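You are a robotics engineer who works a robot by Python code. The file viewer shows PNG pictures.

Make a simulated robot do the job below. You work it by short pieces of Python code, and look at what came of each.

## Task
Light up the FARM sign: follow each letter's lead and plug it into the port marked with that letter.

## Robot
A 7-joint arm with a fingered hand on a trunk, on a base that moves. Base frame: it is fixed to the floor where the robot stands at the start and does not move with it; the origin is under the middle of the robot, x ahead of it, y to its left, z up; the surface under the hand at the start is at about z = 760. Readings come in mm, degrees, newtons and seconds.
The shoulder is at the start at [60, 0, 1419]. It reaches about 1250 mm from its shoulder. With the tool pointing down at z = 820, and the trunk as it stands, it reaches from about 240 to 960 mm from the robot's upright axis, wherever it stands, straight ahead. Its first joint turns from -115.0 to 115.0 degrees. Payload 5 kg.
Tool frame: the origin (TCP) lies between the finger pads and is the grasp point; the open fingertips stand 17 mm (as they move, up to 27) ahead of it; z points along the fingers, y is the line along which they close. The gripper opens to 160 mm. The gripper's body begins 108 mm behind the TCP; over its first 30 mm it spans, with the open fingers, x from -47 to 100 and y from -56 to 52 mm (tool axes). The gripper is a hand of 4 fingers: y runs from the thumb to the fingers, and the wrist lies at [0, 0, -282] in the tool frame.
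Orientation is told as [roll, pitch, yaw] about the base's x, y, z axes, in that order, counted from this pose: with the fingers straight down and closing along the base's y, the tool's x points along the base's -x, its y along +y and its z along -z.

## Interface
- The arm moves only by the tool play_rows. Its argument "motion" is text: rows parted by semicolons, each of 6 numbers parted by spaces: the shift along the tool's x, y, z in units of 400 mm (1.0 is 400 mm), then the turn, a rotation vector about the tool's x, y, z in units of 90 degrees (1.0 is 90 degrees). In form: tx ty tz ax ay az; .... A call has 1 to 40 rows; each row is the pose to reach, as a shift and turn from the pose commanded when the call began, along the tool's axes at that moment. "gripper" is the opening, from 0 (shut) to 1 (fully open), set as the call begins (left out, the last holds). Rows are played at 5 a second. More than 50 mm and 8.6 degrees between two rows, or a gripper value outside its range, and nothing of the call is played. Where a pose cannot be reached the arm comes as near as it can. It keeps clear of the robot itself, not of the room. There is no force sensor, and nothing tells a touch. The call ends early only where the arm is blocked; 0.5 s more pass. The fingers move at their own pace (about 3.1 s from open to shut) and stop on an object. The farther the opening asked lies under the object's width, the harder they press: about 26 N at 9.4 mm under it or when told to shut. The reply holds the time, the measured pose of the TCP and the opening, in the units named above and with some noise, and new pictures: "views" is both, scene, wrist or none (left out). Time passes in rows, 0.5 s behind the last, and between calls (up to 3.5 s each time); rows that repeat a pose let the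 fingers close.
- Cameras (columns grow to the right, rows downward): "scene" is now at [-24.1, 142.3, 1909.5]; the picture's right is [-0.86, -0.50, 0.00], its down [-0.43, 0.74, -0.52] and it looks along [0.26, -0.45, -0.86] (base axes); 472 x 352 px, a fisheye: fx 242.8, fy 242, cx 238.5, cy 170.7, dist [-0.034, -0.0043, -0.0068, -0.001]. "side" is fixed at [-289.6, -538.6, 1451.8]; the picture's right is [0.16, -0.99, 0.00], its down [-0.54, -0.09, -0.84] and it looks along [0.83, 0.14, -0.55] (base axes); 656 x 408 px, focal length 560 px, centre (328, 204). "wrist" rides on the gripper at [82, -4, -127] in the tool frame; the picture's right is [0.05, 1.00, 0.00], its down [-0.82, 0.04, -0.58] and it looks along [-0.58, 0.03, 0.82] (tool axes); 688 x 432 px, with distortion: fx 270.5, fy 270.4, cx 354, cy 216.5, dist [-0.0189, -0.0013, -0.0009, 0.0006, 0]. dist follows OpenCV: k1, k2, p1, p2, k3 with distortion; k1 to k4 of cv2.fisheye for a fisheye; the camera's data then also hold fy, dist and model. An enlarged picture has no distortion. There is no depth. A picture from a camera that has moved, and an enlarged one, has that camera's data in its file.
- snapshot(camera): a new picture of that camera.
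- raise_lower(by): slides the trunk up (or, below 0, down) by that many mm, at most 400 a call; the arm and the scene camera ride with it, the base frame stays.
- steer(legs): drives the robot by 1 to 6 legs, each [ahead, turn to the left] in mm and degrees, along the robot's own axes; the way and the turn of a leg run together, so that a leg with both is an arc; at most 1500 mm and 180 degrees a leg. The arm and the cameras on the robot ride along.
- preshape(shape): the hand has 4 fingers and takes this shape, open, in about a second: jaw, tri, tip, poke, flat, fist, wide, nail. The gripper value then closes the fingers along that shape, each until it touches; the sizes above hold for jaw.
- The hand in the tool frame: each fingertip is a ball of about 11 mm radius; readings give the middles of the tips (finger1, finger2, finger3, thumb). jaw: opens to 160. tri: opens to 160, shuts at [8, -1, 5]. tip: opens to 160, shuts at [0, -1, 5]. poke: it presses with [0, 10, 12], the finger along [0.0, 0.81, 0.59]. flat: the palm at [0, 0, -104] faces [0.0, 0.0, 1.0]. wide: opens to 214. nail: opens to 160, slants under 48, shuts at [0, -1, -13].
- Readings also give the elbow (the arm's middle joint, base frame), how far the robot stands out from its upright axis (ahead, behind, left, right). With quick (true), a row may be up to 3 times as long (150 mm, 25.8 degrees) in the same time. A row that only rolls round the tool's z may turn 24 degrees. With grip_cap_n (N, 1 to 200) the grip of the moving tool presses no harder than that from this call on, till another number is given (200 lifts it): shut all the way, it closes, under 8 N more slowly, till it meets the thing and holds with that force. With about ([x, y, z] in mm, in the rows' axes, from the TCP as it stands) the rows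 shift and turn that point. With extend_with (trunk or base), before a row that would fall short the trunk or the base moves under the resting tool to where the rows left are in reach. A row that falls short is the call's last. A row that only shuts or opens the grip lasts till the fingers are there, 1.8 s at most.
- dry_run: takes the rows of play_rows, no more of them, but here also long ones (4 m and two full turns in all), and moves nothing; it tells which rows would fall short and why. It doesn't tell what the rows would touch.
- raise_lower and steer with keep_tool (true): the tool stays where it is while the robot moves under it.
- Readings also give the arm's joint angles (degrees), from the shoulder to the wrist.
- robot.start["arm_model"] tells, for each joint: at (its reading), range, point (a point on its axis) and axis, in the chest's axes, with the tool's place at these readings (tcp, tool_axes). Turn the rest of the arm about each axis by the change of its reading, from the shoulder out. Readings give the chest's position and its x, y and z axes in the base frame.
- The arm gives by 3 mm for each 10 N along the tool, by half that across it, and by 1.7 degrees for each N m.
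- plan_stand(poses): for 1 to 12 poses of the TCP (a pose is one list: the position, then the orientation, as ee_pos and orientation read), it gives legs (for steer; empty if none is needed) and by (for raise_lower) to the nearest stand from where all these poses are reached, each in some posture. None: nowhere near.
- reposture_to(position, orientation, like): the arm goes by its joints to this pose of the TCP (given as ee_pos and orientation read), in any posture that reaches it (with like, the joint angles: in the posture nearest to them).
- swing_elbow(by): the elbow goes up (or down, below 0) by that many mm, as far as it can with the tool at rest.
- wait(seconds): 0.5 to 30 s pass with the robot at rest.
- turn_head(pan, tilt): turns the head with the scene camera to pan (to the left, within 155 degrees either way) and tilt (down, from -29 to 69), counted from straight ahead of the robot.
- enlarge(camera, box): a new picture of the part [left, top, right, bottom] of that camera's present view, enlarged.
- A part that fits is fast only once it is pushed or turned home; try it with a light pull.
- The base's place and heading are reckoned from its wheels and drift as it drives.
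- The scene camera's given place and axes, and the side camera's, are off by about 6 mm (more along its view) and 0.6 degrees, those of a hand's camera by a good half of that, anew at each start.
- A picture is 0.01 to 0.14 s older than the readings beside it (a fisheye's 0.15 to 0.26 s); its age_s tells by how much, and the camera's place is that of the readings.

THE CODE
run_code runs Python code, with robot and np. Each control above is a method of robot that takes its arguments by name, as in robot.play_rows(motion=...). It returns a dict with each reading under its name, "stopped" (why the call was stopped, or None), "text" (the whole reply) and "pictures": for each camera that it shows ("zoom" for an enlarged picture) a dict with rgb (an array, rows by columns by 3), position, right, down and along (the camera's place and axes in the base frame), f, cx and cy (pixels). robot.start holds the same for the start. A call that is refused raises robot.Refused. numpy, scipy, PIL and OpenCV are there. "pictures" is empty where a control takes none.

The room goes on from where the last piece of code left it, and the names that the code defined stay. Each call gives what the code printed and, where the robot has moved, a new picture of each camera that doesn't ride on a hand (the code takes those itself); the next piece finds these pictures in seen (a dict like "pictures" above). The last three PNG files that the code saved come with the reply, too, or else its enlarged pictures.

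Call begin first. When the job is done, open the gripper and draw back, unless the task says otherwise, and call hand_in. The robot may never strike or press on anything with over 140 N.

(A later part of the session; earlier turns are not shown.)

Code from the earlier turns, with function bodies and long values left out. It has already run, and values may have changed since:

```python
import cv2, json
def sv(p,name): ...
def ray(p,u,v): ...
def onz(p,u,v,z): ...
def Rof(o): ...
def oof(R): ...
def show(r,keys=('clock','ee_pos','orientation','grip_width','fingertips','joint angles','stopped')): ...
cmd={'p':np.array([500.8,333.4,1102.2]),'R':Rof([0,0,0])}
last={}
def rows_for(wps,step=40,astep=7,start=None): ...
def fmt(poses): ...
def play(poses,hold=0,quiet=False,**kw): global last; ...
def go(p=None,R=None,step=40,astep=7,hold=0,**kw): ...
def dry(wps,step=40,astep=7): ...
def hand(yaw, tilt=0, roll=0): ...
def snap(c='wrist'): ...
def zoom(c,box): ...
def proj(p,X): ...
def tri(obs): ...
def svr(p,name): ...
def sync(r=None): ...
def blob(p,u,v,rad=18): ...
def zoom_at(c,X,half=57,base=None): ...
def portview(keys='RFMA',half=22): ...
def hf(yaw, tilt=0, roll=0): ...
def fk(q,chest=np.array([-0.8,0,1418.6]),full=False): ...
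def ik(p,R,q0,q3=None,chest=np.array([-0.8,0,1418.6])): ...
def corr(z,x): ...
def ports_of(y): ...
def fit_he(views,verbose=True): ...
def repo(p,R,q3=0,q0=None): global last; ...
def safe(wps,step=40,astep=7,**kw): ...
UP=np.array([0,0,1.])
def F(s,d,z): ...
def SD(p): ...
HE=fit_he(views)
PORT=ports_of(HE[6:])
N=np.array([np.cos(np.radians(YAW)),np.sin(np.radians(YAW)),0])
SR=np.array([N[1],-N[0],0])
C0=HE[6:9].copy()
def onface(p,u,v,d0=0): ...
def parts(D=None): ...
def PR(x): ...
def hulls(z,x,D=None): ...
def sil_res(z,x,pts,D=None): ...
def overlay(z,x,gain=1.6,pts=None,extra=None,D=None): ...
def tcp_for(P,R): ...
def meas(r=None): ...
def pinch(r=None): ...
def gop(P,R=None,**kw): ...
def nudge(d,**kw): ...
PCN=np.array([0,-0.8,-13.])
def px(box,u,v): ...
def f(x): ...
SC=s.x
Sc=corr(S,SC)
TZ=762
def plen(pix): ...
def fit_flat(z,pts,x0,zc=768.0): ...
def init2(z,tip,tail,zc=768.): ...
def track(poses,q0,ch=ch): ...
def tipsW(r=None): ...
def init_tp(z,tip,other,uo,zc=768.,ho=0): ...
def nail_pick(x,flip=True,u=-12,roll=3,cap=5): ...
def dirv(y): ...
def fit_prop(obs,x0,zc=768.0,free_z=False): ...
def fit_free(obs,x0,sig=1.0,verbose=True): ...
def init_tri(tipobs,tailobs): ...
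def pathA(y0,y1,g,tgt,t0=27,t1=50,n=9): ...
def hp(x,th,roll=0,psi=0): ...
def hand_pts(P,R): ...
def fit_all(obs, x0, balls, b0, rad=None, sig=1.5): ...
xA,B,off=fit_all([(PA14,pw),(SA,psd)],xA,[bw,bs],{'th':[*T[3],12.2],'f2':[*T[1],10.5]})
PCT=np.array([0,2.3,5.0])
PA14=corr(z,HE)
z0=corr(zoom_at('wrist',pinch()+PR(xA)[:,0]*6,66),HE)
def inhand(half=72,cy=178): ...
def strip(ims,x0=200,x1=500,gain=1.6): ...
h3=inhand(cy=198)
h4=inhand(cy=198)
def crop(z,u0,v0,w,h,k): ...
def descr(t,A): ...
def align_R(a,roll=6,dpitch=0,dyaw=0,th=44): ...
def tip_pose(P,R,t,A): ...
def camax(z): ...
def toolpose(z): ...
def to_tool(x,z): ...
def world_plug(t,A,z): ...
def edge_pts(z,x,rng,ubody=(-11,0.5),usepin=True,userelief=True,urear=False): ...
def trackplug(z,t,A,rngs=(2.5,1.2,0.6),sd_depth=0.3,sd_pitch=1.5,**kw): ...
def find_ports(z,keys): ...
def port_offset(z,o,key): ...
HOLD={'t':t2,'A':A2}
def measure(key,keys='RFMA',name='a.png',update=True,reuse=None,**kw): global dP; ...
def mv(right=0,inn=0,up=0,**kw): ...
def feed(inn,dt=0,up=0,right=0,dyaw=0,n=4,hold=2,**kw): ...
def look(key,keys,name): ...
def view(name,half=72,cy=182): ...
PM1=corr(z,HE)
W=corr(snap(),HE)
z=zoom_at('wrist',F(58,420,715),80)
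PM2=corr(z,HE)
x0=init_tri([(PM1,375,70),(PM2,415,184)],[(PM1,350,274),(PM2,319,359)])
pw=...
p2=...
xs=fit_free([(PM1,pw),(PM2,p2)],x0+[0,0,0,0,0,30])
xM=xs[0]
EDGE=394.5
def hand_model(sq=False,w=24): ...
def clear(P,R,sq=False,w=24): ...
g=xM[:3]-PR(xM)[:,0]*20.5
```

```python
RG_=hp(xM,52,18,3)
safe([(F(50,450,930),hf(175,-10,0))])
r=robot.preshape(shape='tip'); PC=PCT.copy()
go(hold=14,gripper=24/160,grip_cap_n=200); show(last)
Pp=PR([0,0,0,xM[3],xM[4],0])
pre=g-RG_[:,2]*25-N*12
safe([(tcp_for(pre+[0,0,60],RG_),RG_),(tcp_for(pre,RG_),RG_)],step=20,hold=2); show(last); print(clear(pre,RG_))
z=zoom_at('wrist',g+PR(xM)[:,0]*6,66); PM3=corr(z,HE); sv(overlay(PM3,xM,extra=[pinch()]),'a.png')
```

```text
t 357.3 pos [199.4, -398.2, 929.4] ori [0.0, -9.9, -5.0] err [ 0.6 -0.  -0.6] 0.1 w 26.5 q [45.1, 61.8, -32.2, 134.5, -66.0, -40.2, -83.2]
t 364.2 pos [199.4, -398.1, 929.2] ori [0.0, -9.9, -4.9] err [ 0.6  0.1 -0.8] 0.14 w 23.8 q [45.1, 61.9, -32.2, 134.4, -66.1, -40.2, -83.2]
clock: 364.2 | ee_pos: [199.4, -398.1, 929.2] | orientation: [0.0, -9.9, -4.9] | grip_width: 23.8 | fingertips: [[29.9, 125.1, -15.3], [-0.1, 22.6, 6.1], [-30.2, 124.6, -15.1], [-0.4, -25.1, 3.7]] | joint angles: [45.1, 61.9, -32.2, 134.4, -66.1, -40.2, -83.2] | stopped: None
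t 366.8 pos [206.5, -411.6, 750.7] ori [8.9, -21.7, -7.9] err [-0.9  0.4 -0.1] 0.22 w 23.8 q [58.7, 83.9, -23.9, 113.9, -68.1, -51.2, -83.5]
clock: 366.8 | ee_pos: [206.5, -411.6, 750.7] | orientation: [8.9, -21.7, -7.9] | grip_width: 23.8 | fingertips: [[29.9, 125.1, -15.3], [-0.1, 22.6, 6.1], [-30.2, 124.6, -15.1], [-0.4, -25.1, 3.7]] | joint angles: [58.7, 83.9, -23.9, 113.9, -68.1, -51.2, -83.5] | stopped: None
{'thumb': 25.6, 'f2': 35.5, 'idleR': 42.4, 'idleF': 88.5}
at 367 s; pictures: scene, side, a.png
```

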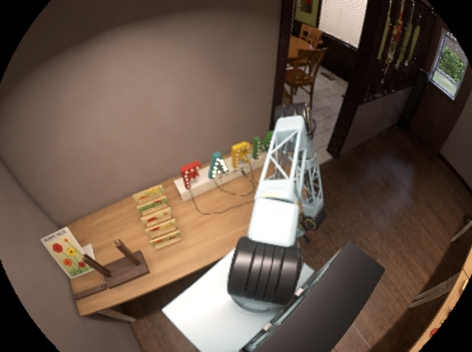

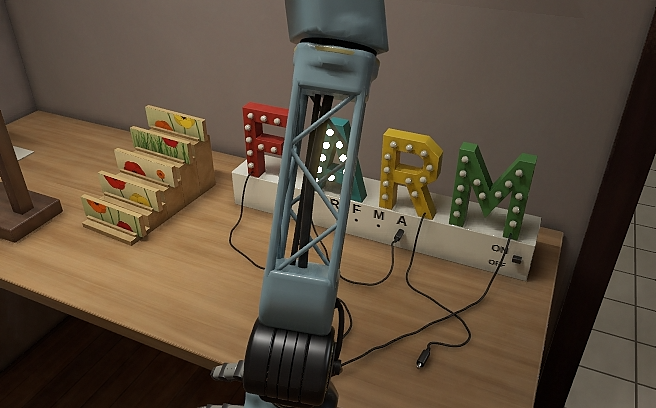

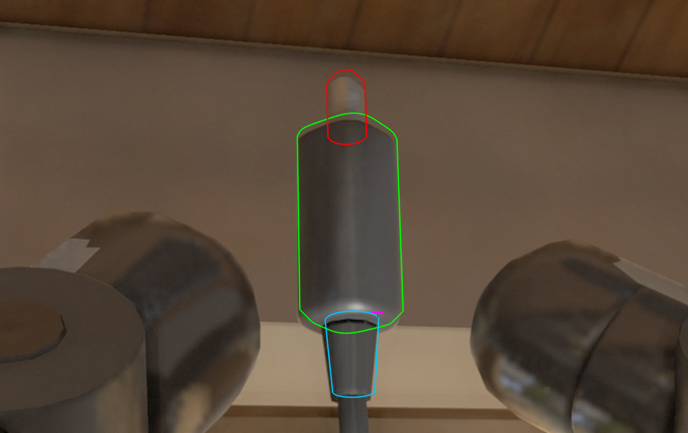

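```python
PCcam=np.array([1.9,2.8,3.2])
def centre_err(z,x,u=-20.5):
    p,R=toolpose(z); Pp=PR([0,0,0,x[3],x[4],0]); pc=p+R@PCcam; e=x[:3]+Pp[:,0]*u-pc
    print('pinch in plug frame',(Pp.T@(pc-x[:3])).round(1),'move',e.round(1)); descr(*to_tool(x,z)); return e
def track_free(z,x0,sd_depth=3,sd_pitch=6,**kw):
    t,A=to_tool(x0,z); return trackplug(z,t,A,rngs=(2.5,1.2,0.6,0.5),sd_depth=sd_depth,sd_pitch=sd_pitch,**kw)
x,pts=track_free(PM3,xM,ubody=(-24,0.5)); print(x.round(1)); sv(overlay(PM3,x,pts=pts),'a.png')
e=centre_err(PM3,x); xM=x
nudge(e*0.6,step=5,quiet=True); nudge(e*0.4,step=2,hold=2)
z=inhand(cy=198); x,pts=track_free(z,xM,ubody=(-22,0.5)); print(x.round(1)); sv(overlay(z,x,pts=pts),'b.png'); e=centre_err(z,x)
```

```text
n 107 med res 0.0431689988718624
[ 226.9 -407.7  703.1  157.3  -72.5   31.9]
pinch in plug frame [-37.9   9.8  29.6] move [ 25.    0.1 -25.5]
front [ 1.1  0.3 52.2] tip [ 7.  -0.2 59.6] theta 51.4 psi 2.6 pinch along/off -37.6 [ 22.4   0.3 -17.8]
t 370.2 pos [232.1, -412.5, 725.1] ori [8.8, -21.6, -7.9] err [-0.3 -0.6 -0.3] 0.1 w 23.8 q [57.3, 86.0, -22.1, 110.9, -66.1, -49.6, -82.1]
n 103 med res 0.01839066931148075
[ 226.9 -406.3  703.7  156.4  -72.7   29. ]
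pinch in plug frame [-20.3  -0.1  -1.4] move [-1.2  0.4  0.6]
front [15.5  2.3 18.3] tip [21.3  1.9 25.8] theta 51.8 psi 2.5 pinch along/off -20.0 [-3.1 -0.9  2.4]
at 370 s; pictures: scene, side, a.png, b.png
```

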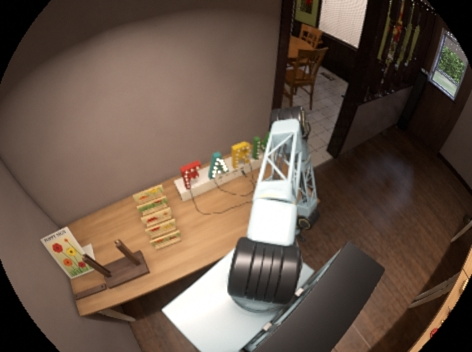

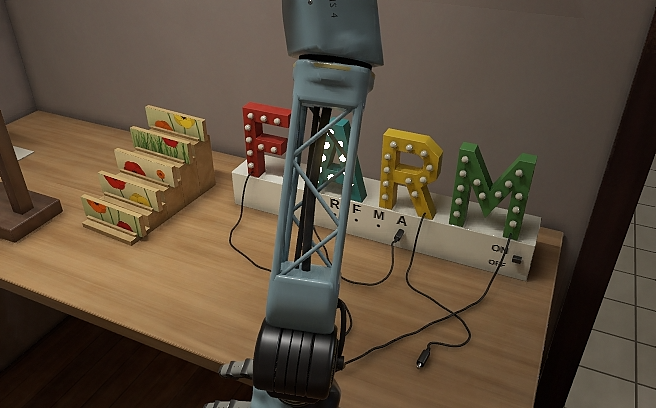

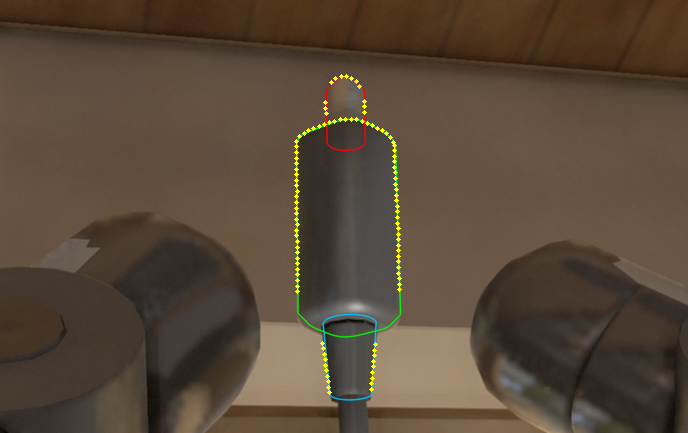

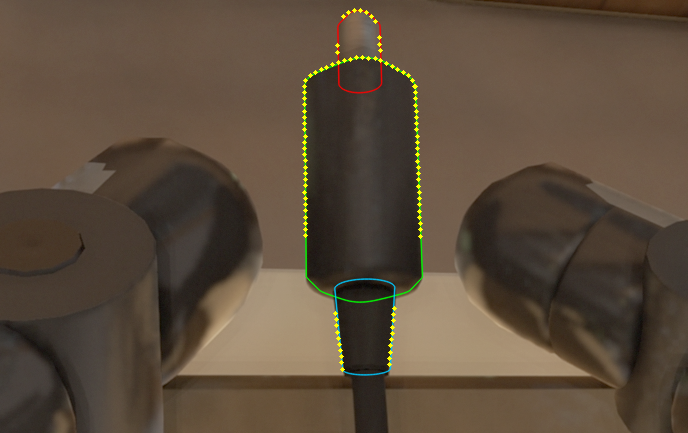

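```python
Pp=PR([0,0,0,x[3],x[4],0]); nudge(Pp@np.array([1.0,0,0.7]),hold=2)
h0=inhand(cy=198); x,pts=track_free(h0,x,ubody=(-22,0.5)); e=centre_err(h0,x)
r=go(hold=7,gripper=0,grip_cap_n=5); show(r)
h1=inhand(cy=198)
r=nudge([0,0,45]-N*6,step=8,hold=3,grip_cap_n=8); show(r)
h2=inhand(cy=198); sv(strip([h0,h1,h2],x0=180,x1=540),'a.png')
t,A=to_tool(x,h0); x,pts=trackplug(h2,t,A,sd_depth=1,sd_pitch=3); HOLD['t'],HOLD['A']=to_tool(x,h2); descr(HOLD['t'],HOLD['A']); sv(overlay(h2,x,pts=pts),'b.png')
```

```text
t 370.9 pos [231.5, -412.5, 724.3] ori [8.8, -21.6, -7.9] err [-0.  -1.  -0.3] 0.1 w 23.8 q [57.3, 86.0, -22.1, 111.0, -66.1, -49.6, -82.2]
n 101 med res 0.026002391488627895
pinch in plug frame [-19.8  -0.3  -0.6] move [-0.5 -0.1  0.8]
front [14.6  1.9 18.4] tip [20.5  1.5 25.8] theta 51.9 psi 2.5 pinch along/off -19.6 [-2.6 -0.4  2. ]
t 373.3 pos [231.1, -412.4, 724.1] ori [8.8, -21.6, -7.5] err [-0.4 -0.9 -0.5] 0.48 w 8.6 q [57.3, 86.1, -22.1, 110.9, -66.3, -49.7, -82.3]
clock: 373.3 | ee_pos: [231.1, -412.4, 724.1] | orientation: [8.8, -21.6, -7.5] | grip_width: 8.6 | fingertips: [[29.8, 100.3, 1.8], [0.2, 15.2, 6.7], [-29.5, 103.4, 0.3], [-0.4, -16.2, 3.9]] | joint angles: [57.3, 86.1, -22.1, 110.9, -66.3, -49.7, -82.3] | stopped: None
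t 375.2 pos [225.1, -409.7, 769.1] ori [8.8, -21.6, -7.9] err [-0.6  0.2 -0.5] 0.1 w 8.4 q [57.2, 80.9, -23.3, 116.2, -68.1, -50.1, -82.5]
clock: 375.2 | ee_pos: [225.1, -409.7, 769.1] | orientation: [8.8, -21.6, -7.9] | grip_width: 8.4 | fingertips: [[29.9, 94.5, 3.4], [0.2, 15.2, 6.7], [-29.7, 94.9, 3.8], [-0.4, -16.2, 3.9]] | joint angles: [57.2, 80.9, -23.3, 116.2, -68.1, -50.1, -82.5] | stopped: None
n 83 med res 0.02688472422610541
front [15.3  3.1 16.9] tip [21.4  2.7 24.2] theta 50.3 psi 2.3 pinch along/off -18.9 [-3.3 -1.6  2.6]
at 375 s; pictures: scene, side, a.png, b.png
```

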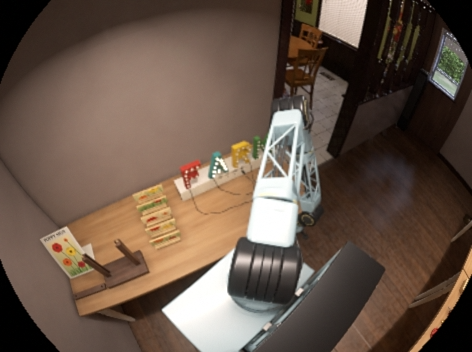

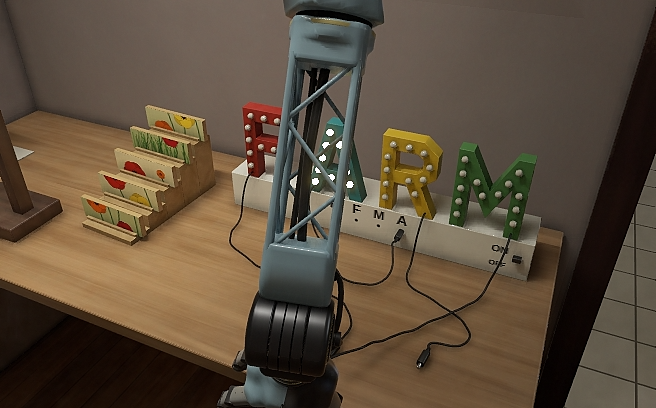

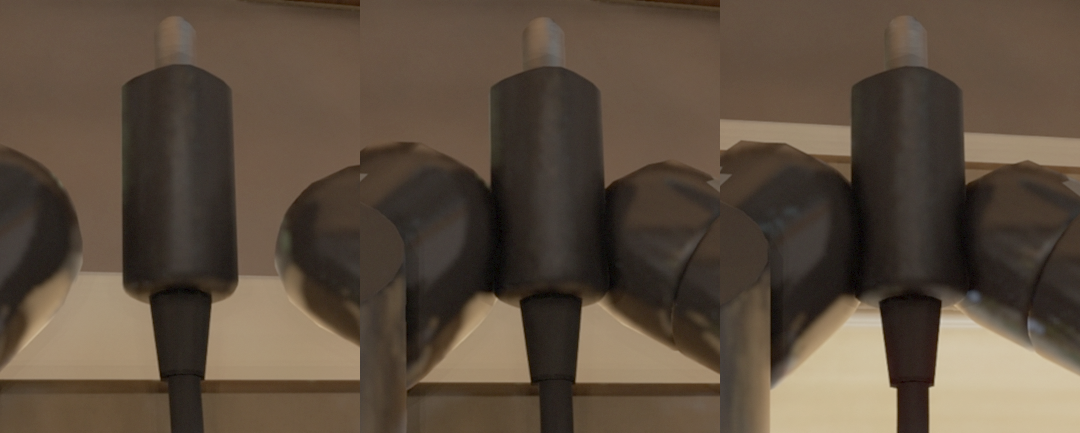

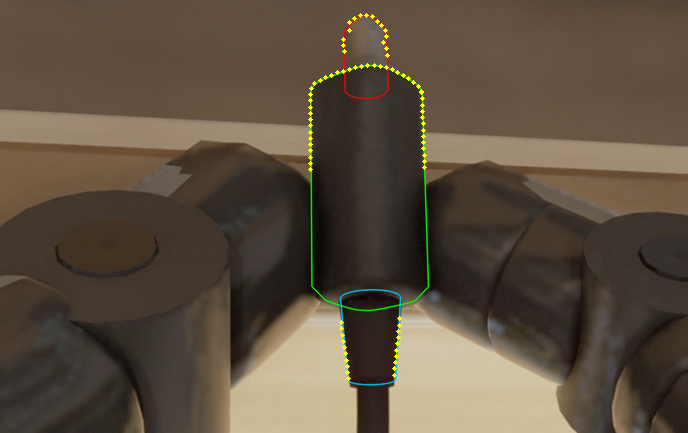

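```python
wp=[(55,410,840,170,-5,6),(70,380,860,130,25,6),(70,320,860,80,44,6)]
safe([(tcp_for(F(s,d,z),hf(y,t,ro)),hf(y,t,ro)) for s,d,z,y,t,ro in wp],step=15,astep=4.5,hold=2,grip_cap_n=10); show(last)
h5=inhand(cy=198); x,pts=trackplug(h5,HOLD['t'],HOLD['A'],sd_depth=1,sd_pitch=4); descr(*to_tool(x,h5)); sv(overlay(h5,x,pts=pts),'a.png')
zs=zoom_at('side',pinch(),55,base=Sc); SA=corr(zs,SC); sv(overlay(SA,x),'b.png')
```

```text
t 381.8 pos [315.9, -453.7, 862.5] ori [8.5, 43.5, -94.2] err [ 0.4  1.5 -0.8] 0.26 w 9.3 q [45.0, 84.7, -38.7, 87.6, -114.2, -82.4, 69.7]
clock: 381.8 | ee_pos: [315.9, -453.7, 862.5] | orientation: [8.5, 43.5, -94.2] | grip_width: 9.3 | fingertips: [[29.7, 99.9, 1.9], [-0.5, 13.5, 5.7], [-30.0, 99.9, 2.3], [-0.4, -16.2, 3.9]] | joint angles: [45.0, 84.7, -38.7, 87.6, -114.2, -82.4, 69.7] | stopped: None
n 80 med res 0.033899210843184556
front [15.7  3.  16.5] tip [21.6  2.7 23.9] theta 51.1 psi 1.5 pinch along/off -18.8 [-3.9 -1.2  3.1]
at 382 s; pictures: scene, side, a.png, b.png
```

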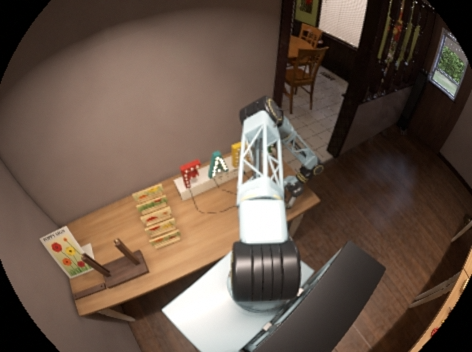

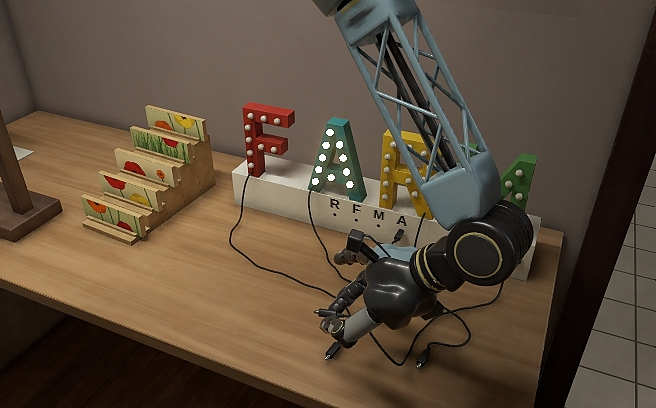

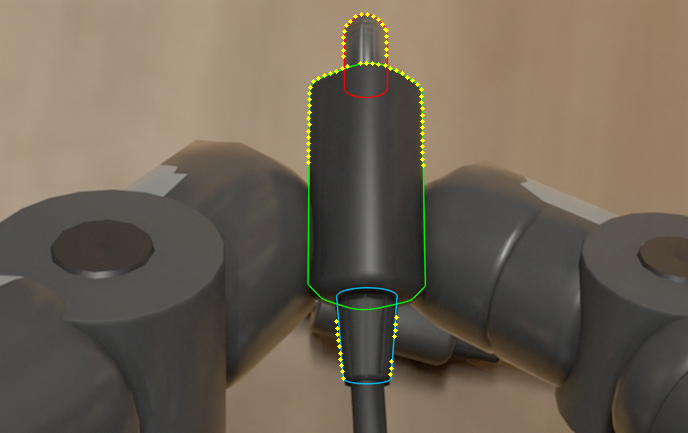

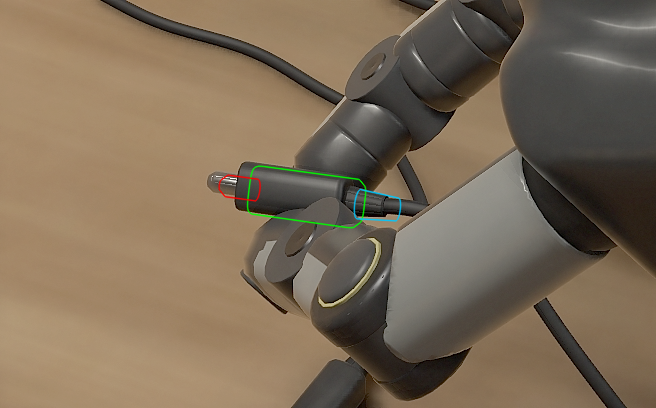

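```python
HOLD['t'],HOLD['A']=to_tool(x,h5)
def tip_pose2(P,R): return np.array(P)-R@(HOLD['t']-np.array([1.5,1.6,-1.3])+HOLD['A'][:,0]*9.5)
RI=align_R(HOLD['A'][:,0],roll=9,dpitch=0.5,dyaw=1.0,th=50); print(oof(RI))
wps=[(tcp_for(F(55,240,860),hf(30,48,8)),hf(30,48,8)),(tip_pose2(PORT['M']-N*110+UP*45,RI),RI),(tip_pose2(PORT['M']-N*45+UP*15,RI),RI),(tip_pose2(PORT['M']-N*20,RI),RI)]
safe(wps,step=12,astep=4.5,hold=2); show(last)
e=measure('M',keys='RFM',sd_pitch=2)
sv(snap(),'b.png')
```

```text
[ 14.32651464  50.94350133 173.07614035]
t 388.7 pos [590.4, -476.1, 801.9] ori [14.2, 50.8, 172.9] err [ 0.6  0.7 -0.9] 0.18 w 0.0 q [43.8, 81.3, -5.5, 103.9, -21.8, -58.9, 82.6]
clock: 388.7 | ee_pos: [590.4, -476.1, 801.9] | orientation: [14.2, 50.8, 172.9] | grip_width: 0.0 | fingertips: [[29.9, 102.8, 1.0], [-0.2, 7.4, 6.1], [-29.7, 103.1, 0.2], [0.1, -8.9, 4.7]] | joint angles: [43.8, 81.3, -5.5, 103.9, -21.8, -58.9, 82.6] | stopped: None
n 11 med res 0.03928982364312569
front [14.1  3.6 15.8] tip [19.7  3.6 23.4] theta 53.6 psi 0.3 pinch along/off -17.0 [-4.  -1.4  2.9]
ports res 0.15 dP [ 0.1 -0.5  0.1] | to port: right 0.6 in 22.2 up 0.6 yaw err -2.8 pitch -2.0
at 389 s; pictures: scene, side, a.png, b.png
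```

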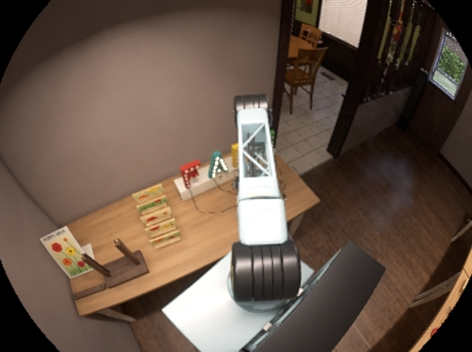

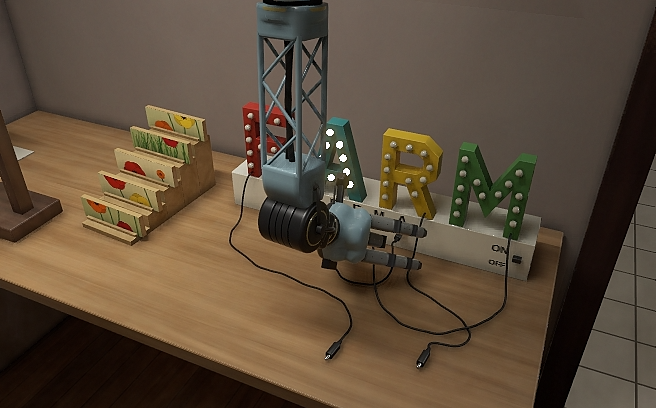

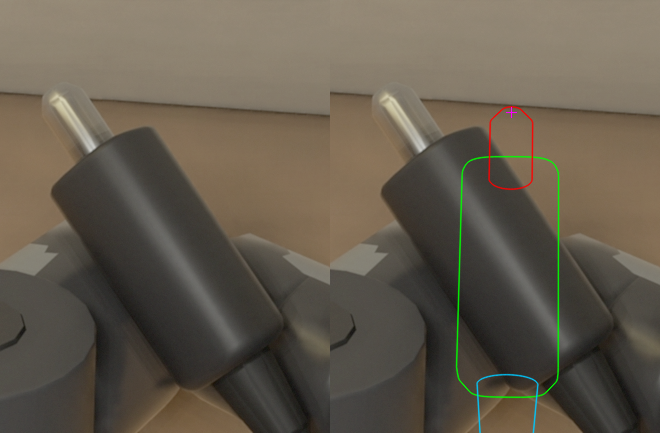

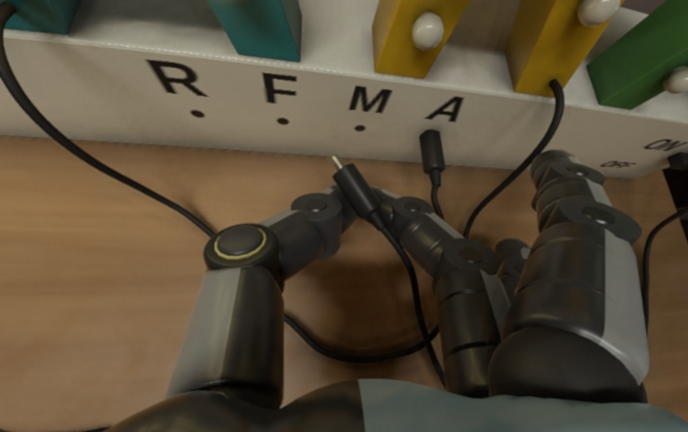

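```python
R1=hf(20,45,12)
safe([(tcp_for(F(24,110,812),cmd['R']),cmd['R']),(tcp_for(F(20,215,795),R1),R1)],step=8,astep=3,hold=1,grip_cap_n=5)
sv(snap(),'a.png')
gop(F(20,215,781),R1,step=4,hold=1)
r=go(hold=3,gripper=14/160,quiet=True); r=go(hold=3,gripper=22/160,quiet=True); r=go(hold=4,gripper=45/160)
nudge([0,0,70],step=12,hold=1)
sv(snap(),'b.png')
```

```text
t 393.8 pos [428.9, -432.4, 797.7] ori [16.9, 43.9, -148.1] err [-0.  -1.8 -0.3] 0.19 w 0.0 q [47.4, 83.6, -22.4, 107.4, -61.8, -70.8, 75.8]
t 395.0 pos [430.8, -431.6, 784.1] ori [16.9, 43.9, -148.2] err [ 1.9 -1.   0.1] 0.2 w 0.0 q [47.7, 85.0, -22.0, 105.9, -61.4, -70.5, 75.7]
t 400.2 pos [428.3, -431.9, 785.7] ori [16.4, 44.1, -148.4] err [-0.6 -1.3  1.7] 0.42 w 45.2 q [47.8, 84.7, -22.1, 105.9, -62.0, -70.5, 76.4]
t 401.8 pos [427.5, -431.3, 854.8] ori [16.8, 43.8, -148.2] err [-1.4 -0.7  0.8] 0.06 w 44.4 q [46.2, 77.6, -24.1, 112.8, -63.7, -71.3, 76.8]
at 402 s; pictures: scene, side, a.png, b.png
```

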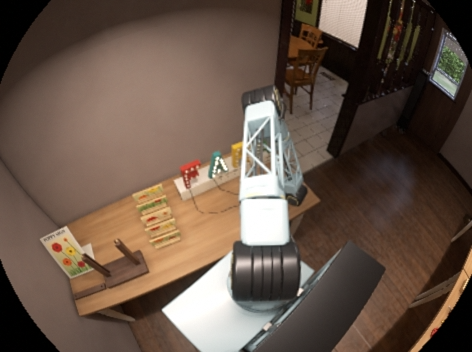

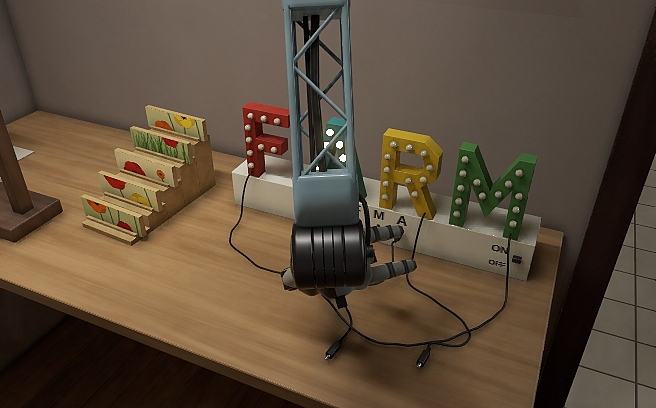

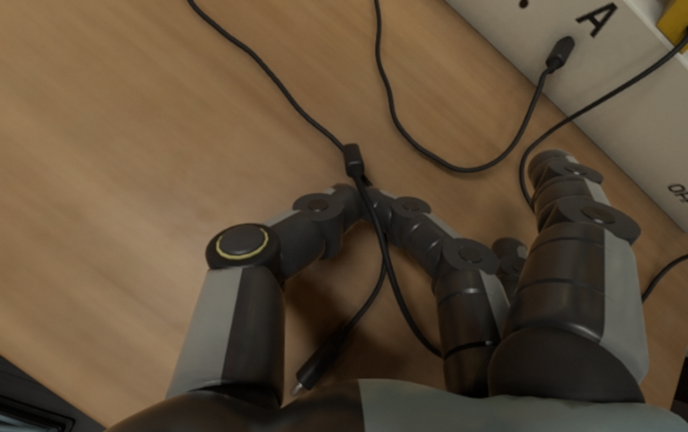

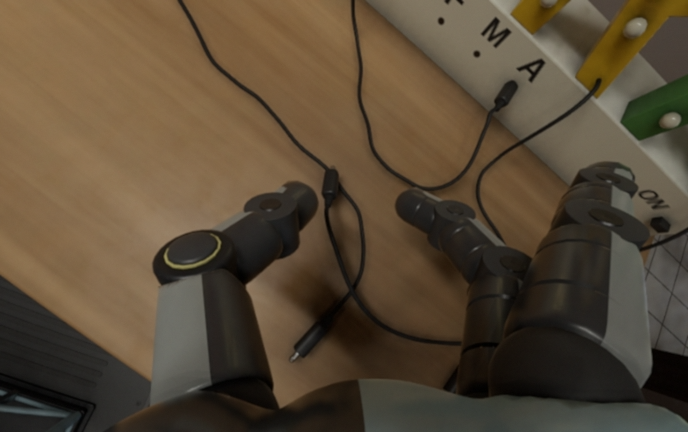

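```python
ims=[PA14,z0,h3,h4,h0,h1,h2,h5]
def norm_view(z,f=1292.,u0=358,v0=200):
    # resample to a common scale and centre in the camera frame
    k=f/z['f']; cx=u0-354; cy=v0-216.5
    M=np.array([[k,0,150-(z['cx']*k+cx*f/270.5)],[0,k,230-(z['cy']*k+cy*f/270.5)]])
    im=cv2.warpAffine(z['rgb'],M,(300,440),flags=cv2.INTER_CUBIC)
    return {**z,'rgb':im,'f':f,'cx':z['cx']*k+M[0,2],'cy':z['cy']*k+M[1,2]}
nv=[norm_view(z) for z in ims]
def grid(z):
    im=overlay(z,None,1.8)
    for y in range(0,440,20): cv2.line(im,(0,y),(12 if y%100 else 30,y),(0,255,0),1)
    return im
sv(np.hstack([grid(z) for z in nv[:4]]),'a.png'); sv(np.hstack([grid(z) for z in nv[4:]]),'b.png')
xAw=xA.copy(); x,pts=track_free(PA14,xAw,ubody=(-22,0.5),sd_pitch=1.5); print(x.round(1)); centre_err(PA14,x)
```

```text
n 112 med res 0.03816631332362728
[ 264.  -234.   740.7  164.1  -26.8   27.2]
pinch in plug frame [-21.1   1.1   3.5] move [ 1.3  0.7 -3.4]
front [13.8  2.8 21. ] tip [20.3  2.4 27.9] theta 46.6 psi 2.0 pinch along/off -21.1 [ 0.7 -1.2 -0.7]
at 402 s; pictures: a.png, b.png
```

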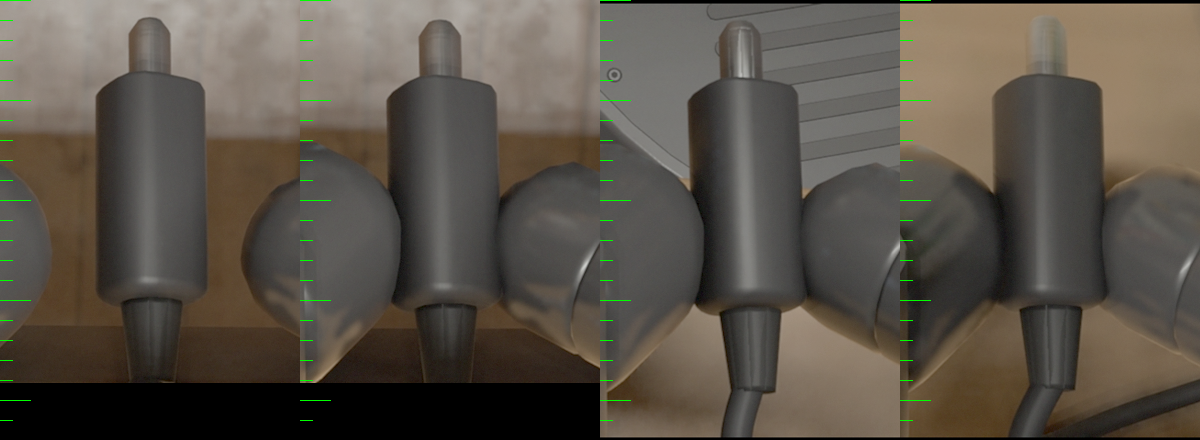

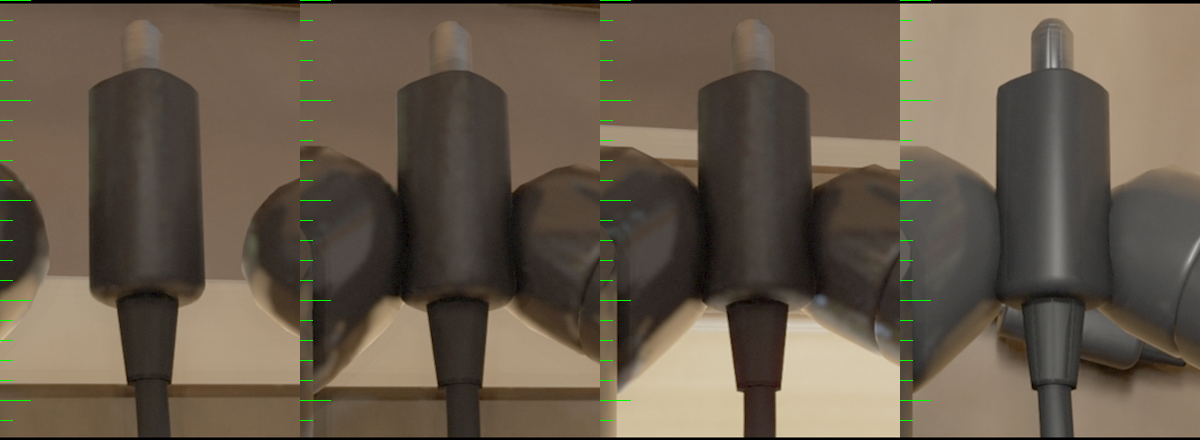

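```python
W=corr(snap(),HE); gM=onz(W,331,184,768); print(SD(gM))
safe([(F(20,300,960),hf(20,10,0))])
r=robot.preshape(shape='nail'); PC=PCN.copy()
go(hold=14,gripper=24/160,grip_cap_n=200,quiet=True)
RM=hf(20,0,3)
gop([gM[0],gM[1],TZ+55],RM,hold=2); show(last)
z=zoom_at('wrist',gM,57); PM=corr(z,HE); sv(overlay(PM,None,extra=[gM]),'a.png')
sv(snap(),'b.png')
```

```text
[ -3.3 190.9 768. ]
t 403.5 pos [352.2, -409.2, 960.5] ori [0.3, 10.1, -160.2] err [0.8 0.2 0.5] 0.4 w 44.4 q [26.3, 59.2, -37.9, 125.5, -85.7, -41.1, 109.6]
t 411.8 pos [461.2, -416.8, 804.0] ori [2.8, 0.1, -160.0] err [-1.2 -1.7  0.1] 0.22 w 24.0 q [18.7, 76.1, -30.8, 106.0, -85.5, -28.1, 129.3]
clock: 411.8 | ee_pos: [461.2, -416.8, 804.0] | orientation: [2.8, 0.1, -160.0] | grip_width: 24.0 | fingertips: [[30.0, 124.4, -15.3], [-0.1, 21.5, -12.1], [-29.4, 124.8, -15.1], [-0.5, -25.1, -13.6]] | joint angles: [18.7, 76.1, -30.8, 106.0, -85.5, -28.1, 129.3] | stopped: None
at 412 s; pictures: scene, side, a.png, b.png
```

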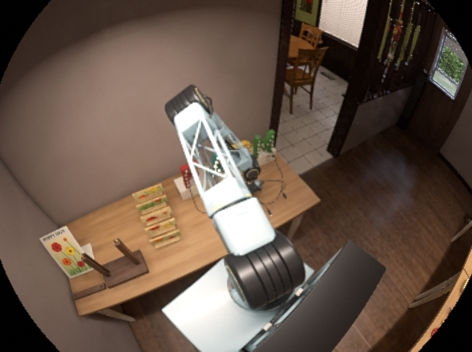

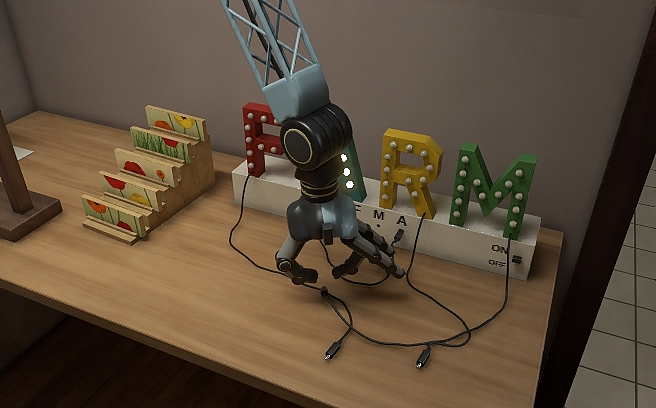

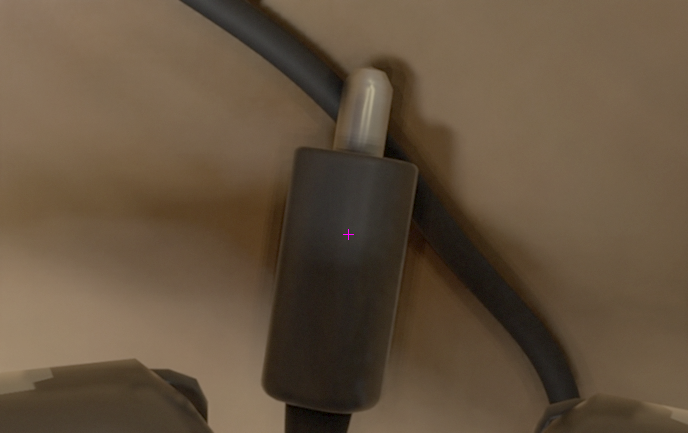

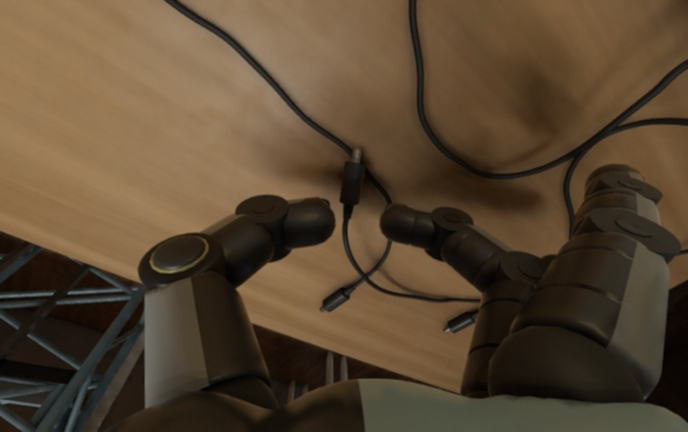

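```python
zs=zoom_at('side',gM+[0,0,8],55,base=Sc); SA=corr(zs,SC); SB=crop(SA,242,150,172,108,4); sv(overlay(SA,None),'a.png'); sv(overlay(SB,None),'b.png')
safe([(tcp_for([gM[0],gM[1],TZ+70],hf(70,0,3)),hf(70,0,3))],hold=2)
z=zoom_at('wrist',gM+[0,0,8],62); PM2=corr(z,HE); sv(overlay(PM2,None),'c.png')
```

```text
t 414.0 pos [462.2, -415.7, 819.7] ori [3.1, 0.1, -110.0] err [0.5 0.  0.8] 0.14 w 24.0 q [17.1, 76.0, -34.2, 107.1, -84.1, -33.5, 78.4]
at 414 s; pictures: scene, side, a.png, b.png, c.png
```

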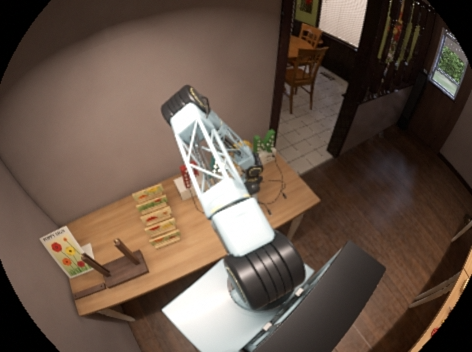

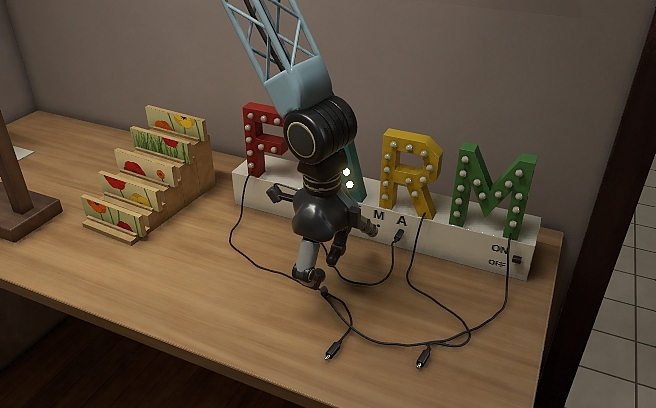

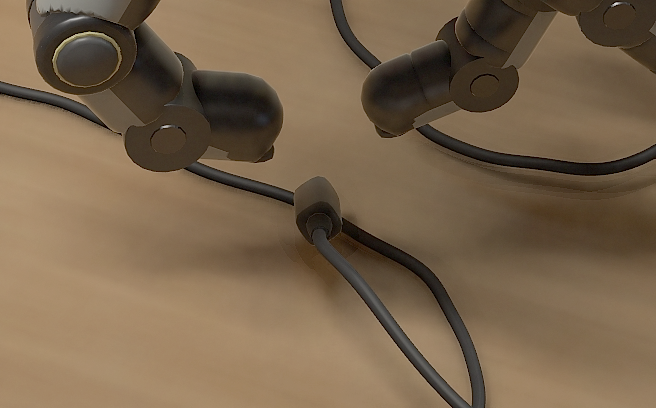

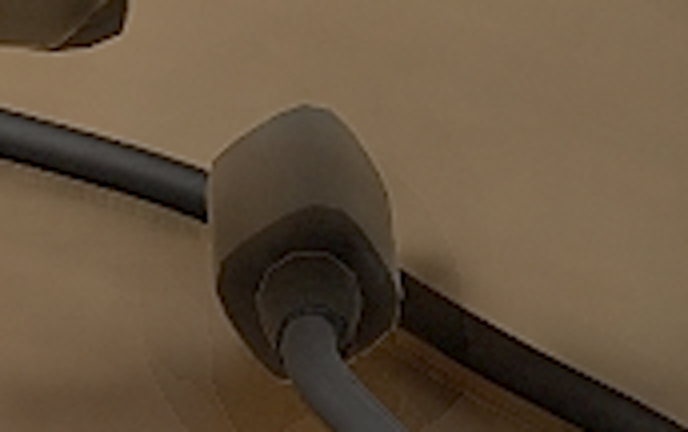

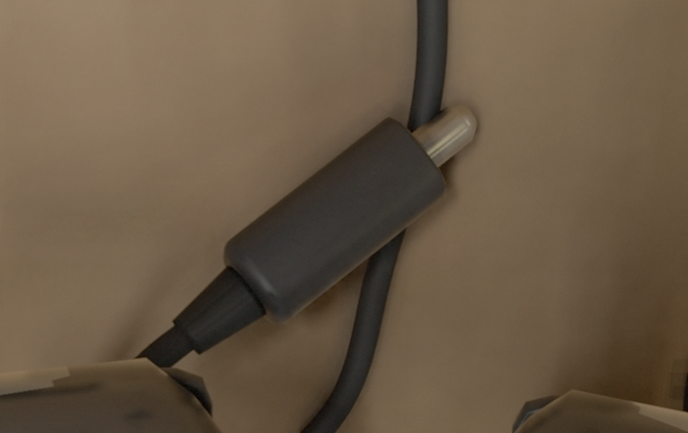

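```python
x0=init_tri([(PM,369,71),(PM2,474,116)],[(PM2,186,338),(SB,313,340)]); print(x0.round(1),SD(x0[:3]))
p1={'b':[(296,150),(280,270),(262,388),(418,168),(400,280),(380,400),(330,149),(390,158),(290,405),(355,412)],'p':[(343,85),(335,140),(392,88),(385,148),(369,68)],'r':[(286,420),(349,425)]}
p2={'b':[(385,120),(310,178),(235,236),(443,193),(365,255),(292,316),(400,122),(445,180),(224,255)],'p':[(420,125),(445,109),(447,162),(470,142),(476,116)],'r':[(222,272),(180,314),(258,319),(205,351),(174,322),(197,352)]}
p3={'b':[(209,180),(213,260),(235,335),(400,255),(400,320),(372,155),(308,104),(250,130),(345,122)]}
xs=fit_free([(PM2,p2),(PM,p1),(SB,p3)],x0+[0,0,0,0,0,40]); xM=xs[0]; print(xM.round(1),SD(xM[:3]),SD(xM[:3]-PR(xM)[:,0]*21))
sv(overlay(PM2,xs[0]),'a.png'); sv(overlay(PM,xs[1]),'b.png'); sv(overlay(SB,xs[2]),'c.png')
```

```text
len 46.5 [0.52, 0.52] [0.87, 0.87]
[ 473.  -412.1  770.9    9.7  -23.5    0. ] [-10.  182.1 770.9]
res [-0.1 -0.1 -0.1 -0.1 -0.4 -0.1 -0.1  0.   0.1  0.3 -0.1  0.2 -0.1 -0.   0.1 -0.2  0.3 -0.1 -0.2 -0.1  0.  -0.2  0.3  0.2 -0.   0.1  0.3  0.3  0.3  0.   0.
  0.  -0.1  0.1 -0.1  0.1  0.1 -0.   0.2  0.5  0.3  0.1  0.2 -0.   0.1 -0.1  0.3  0.2 -0.4  0.2  0.2] off [ 0.9  0.7 -1.4  0.5]
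[ 472.9 -411.9  770.2   11.4  -24.5   59.2] [-10.1 182.2 770.2] [ -1.5 199.2 778.9]
at 414 s; pictures: a.png, b.png, c.png
```

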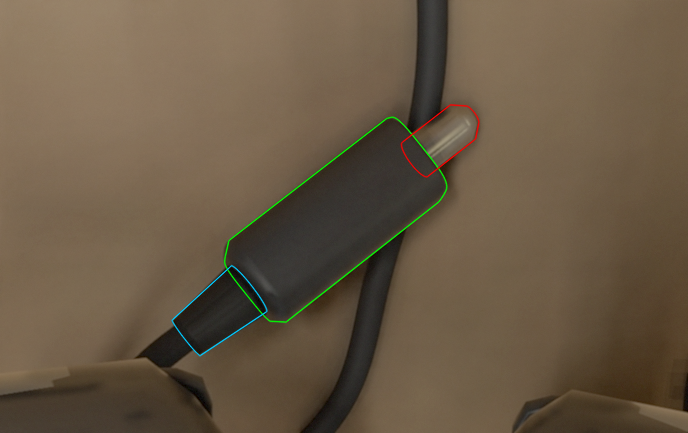

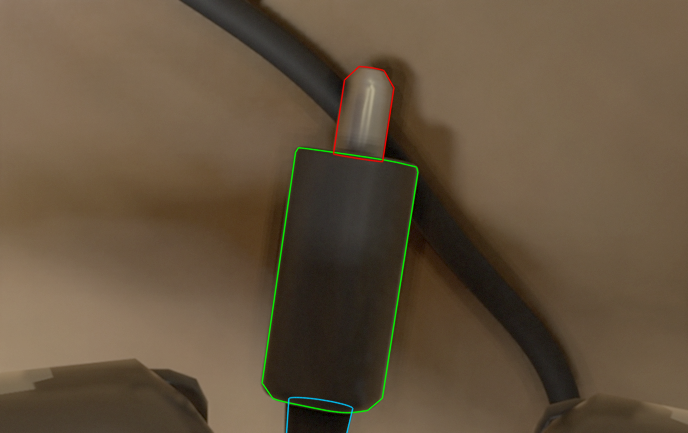

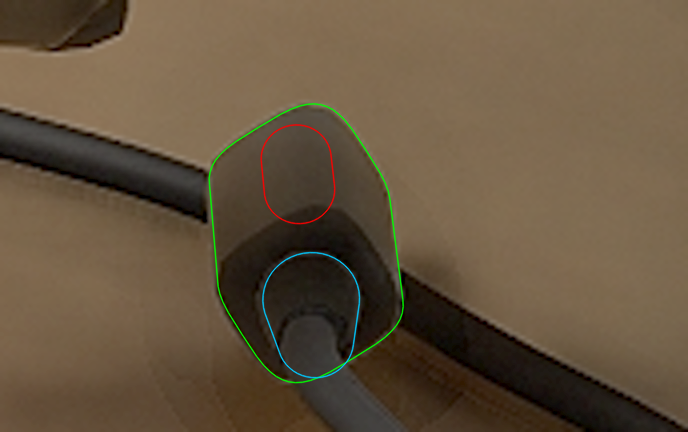

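```python
RG_=hp(xM,50,4,3)
safe([(F(0,220,880),hf(30,15,3))])
r=robot.preshape(shape='tip'); PC=PCT.copy()
go(hold=14,gripper=24/160,grip_cap_n=200,quiet=True)
g=xM[:3]-PR(xM)[:,0]*21
print(clear(g,RG_),clear(g,RG_,True,10))
Pp=PR([0,0,0,xM[3],xM[4],0])
pre=g+Pp[:,2]*25
safe([(tcp_for(pre+[0,0,25],RG_),RG_),(tcp_for(pre,RG_),RG_)],step=15,hold=2); show(last)
z=corr(zoom_at('wrist',g+PR(xM)[:,0]*3,66),HE); x,pts=track_free(z,xM,ubody=(-24,0.5),sd_pitch=1.5); print(x.round(1)); sv(overlay(z,x,pts=pts),'a.png'); e=centre_err(z,x,-21)
zs=zoom_at('side',g+[0,0,10],55,base=Sc); SA=corr(zs,SC); sv(overlay(SA,None),'b.png')
```

```text
t 415.7 pos [435.0, -413.0, 879.2] ori [3.2, 15.2, -149.2] err [ 1.2 -1.5 -0.8] 0.24 w 24.0 q [27.6, 68.1, -31.0, 115.2, -78.2, -42.6, 99.8]
{'thumb': 1.8, 'f2': 7.7, 'idleR': 21.2, 'idleF': 46.9} {'thumb': 2.4, 'f2': 7.1, 'idleR': 4.9, 'idleF': 30.6}
t 424.2 pos [461.7, -412.5, 806.3] ori [5.5, 25.2, -167.1] err [-0.1 -1.1  0.4] 0.29 w 23.8 q [32.5, 76.2, -24.1, 112.5, -54.6, -48.0, 96.2]
clock: 424.2 | ee_pos: [461.7, -412.5, 806.3] | orientation: [5.5, 25.2, -167.1] | grip_width: 23.8 | fingertips: [[30.3, 121.7, -13.3], [0.1, 22.8, 6.2], [-29.4, 124.8, -15.1], [-0.4, -24.4, 5.6]] | joint angles: [32.5, 76.2, -24.1, 112.5, -54.6, -48.0, 96.2] | stopped: None
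n 108 med res 0.021179896776622607
[ 473.7 -412.6  765.9   11.6  -24.5   65.1]
pinch in plug frame [-22.5   0.1  29.5] move [-10.6  -2.3 -27.5]
front [-6.  -0.5 39.3] tip [ 0.2 -1.  46.5] theta 49.6 psi 3.3 pinch along/off -22.4 [ 20.4   1.5 -17.3]
at 424 s; pictures: scene, side, a.png, b.png
```

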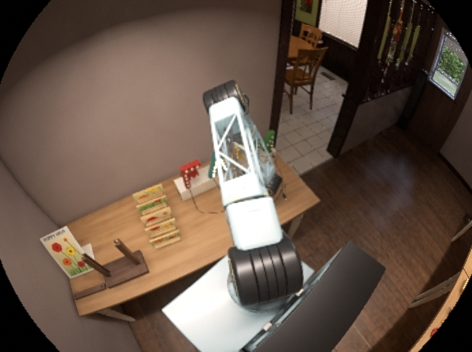

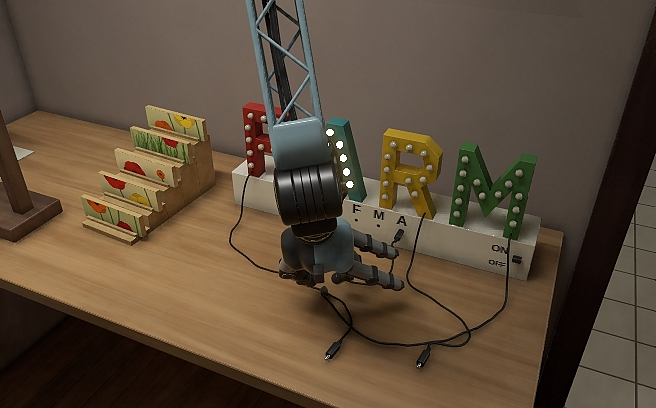

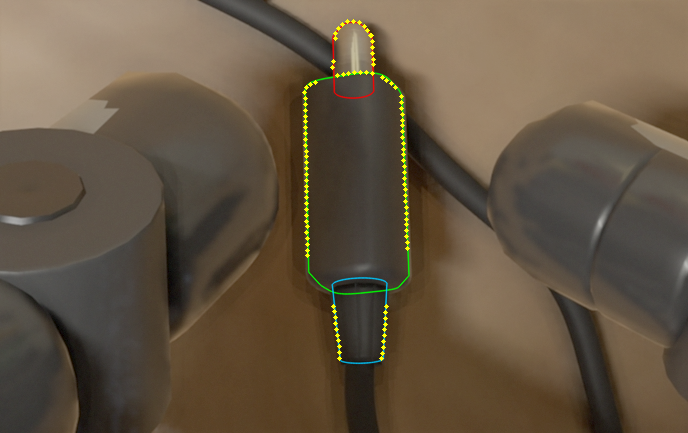

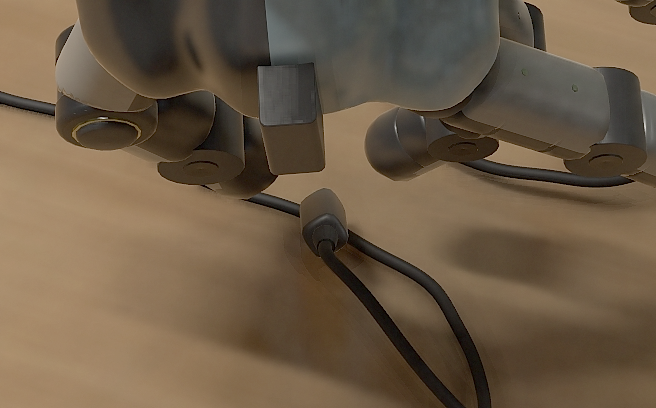

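```python
nudge(-Pp[:,2]*17+Pp[:,0]*1.0,step=6,quiet=True); nudge(-Pp[:,2]*7.8,step=2,hold=2); print(Pp.T@(pinch()-xM[:3]))
z=inhand(cy=198); x,pts=track_free(z,xM,ubody=(-22,0.5),sd_pitch=1.5); print(x.round(1)); sv(overlay(z,x,pts=pts),'a.png'); e=centre_err(z,x,-21); h0=z
zs=zoom_at('side',g,55,base=Sc); SA=corr(zs,SC); sv(overlay(SA,xs[2],2.0),'b.png')
```

```text
t 426.5 pos [452.4, -413.8, 782.3] ori [5.5, 25.2, -167.1] err [-0.2 -0.6 -0.6] 0.29 w 23.7 q [33.4, 78.8, -23.7, 111.1, -53.4, -48.6, 94.7]
[-20.00292243  -0.52150877  -0.5043143 ]
n 27 med res 0.1168654251001112
[ 469.7 -410.   783.    25.   -24.5   56.8]
pinch in plug frame [-12.6   2.3  -8.8] move [-2.6 -3.8 11.5]
front [16.9  1.5  7.1] tip [22.9 -1.  14. ] theta 49.3 psi 15.4 pinch along/off -12.4 [-9.2 -2.5  7. ]
at 427 s; pictures: scene, side, a.png, b.png
```

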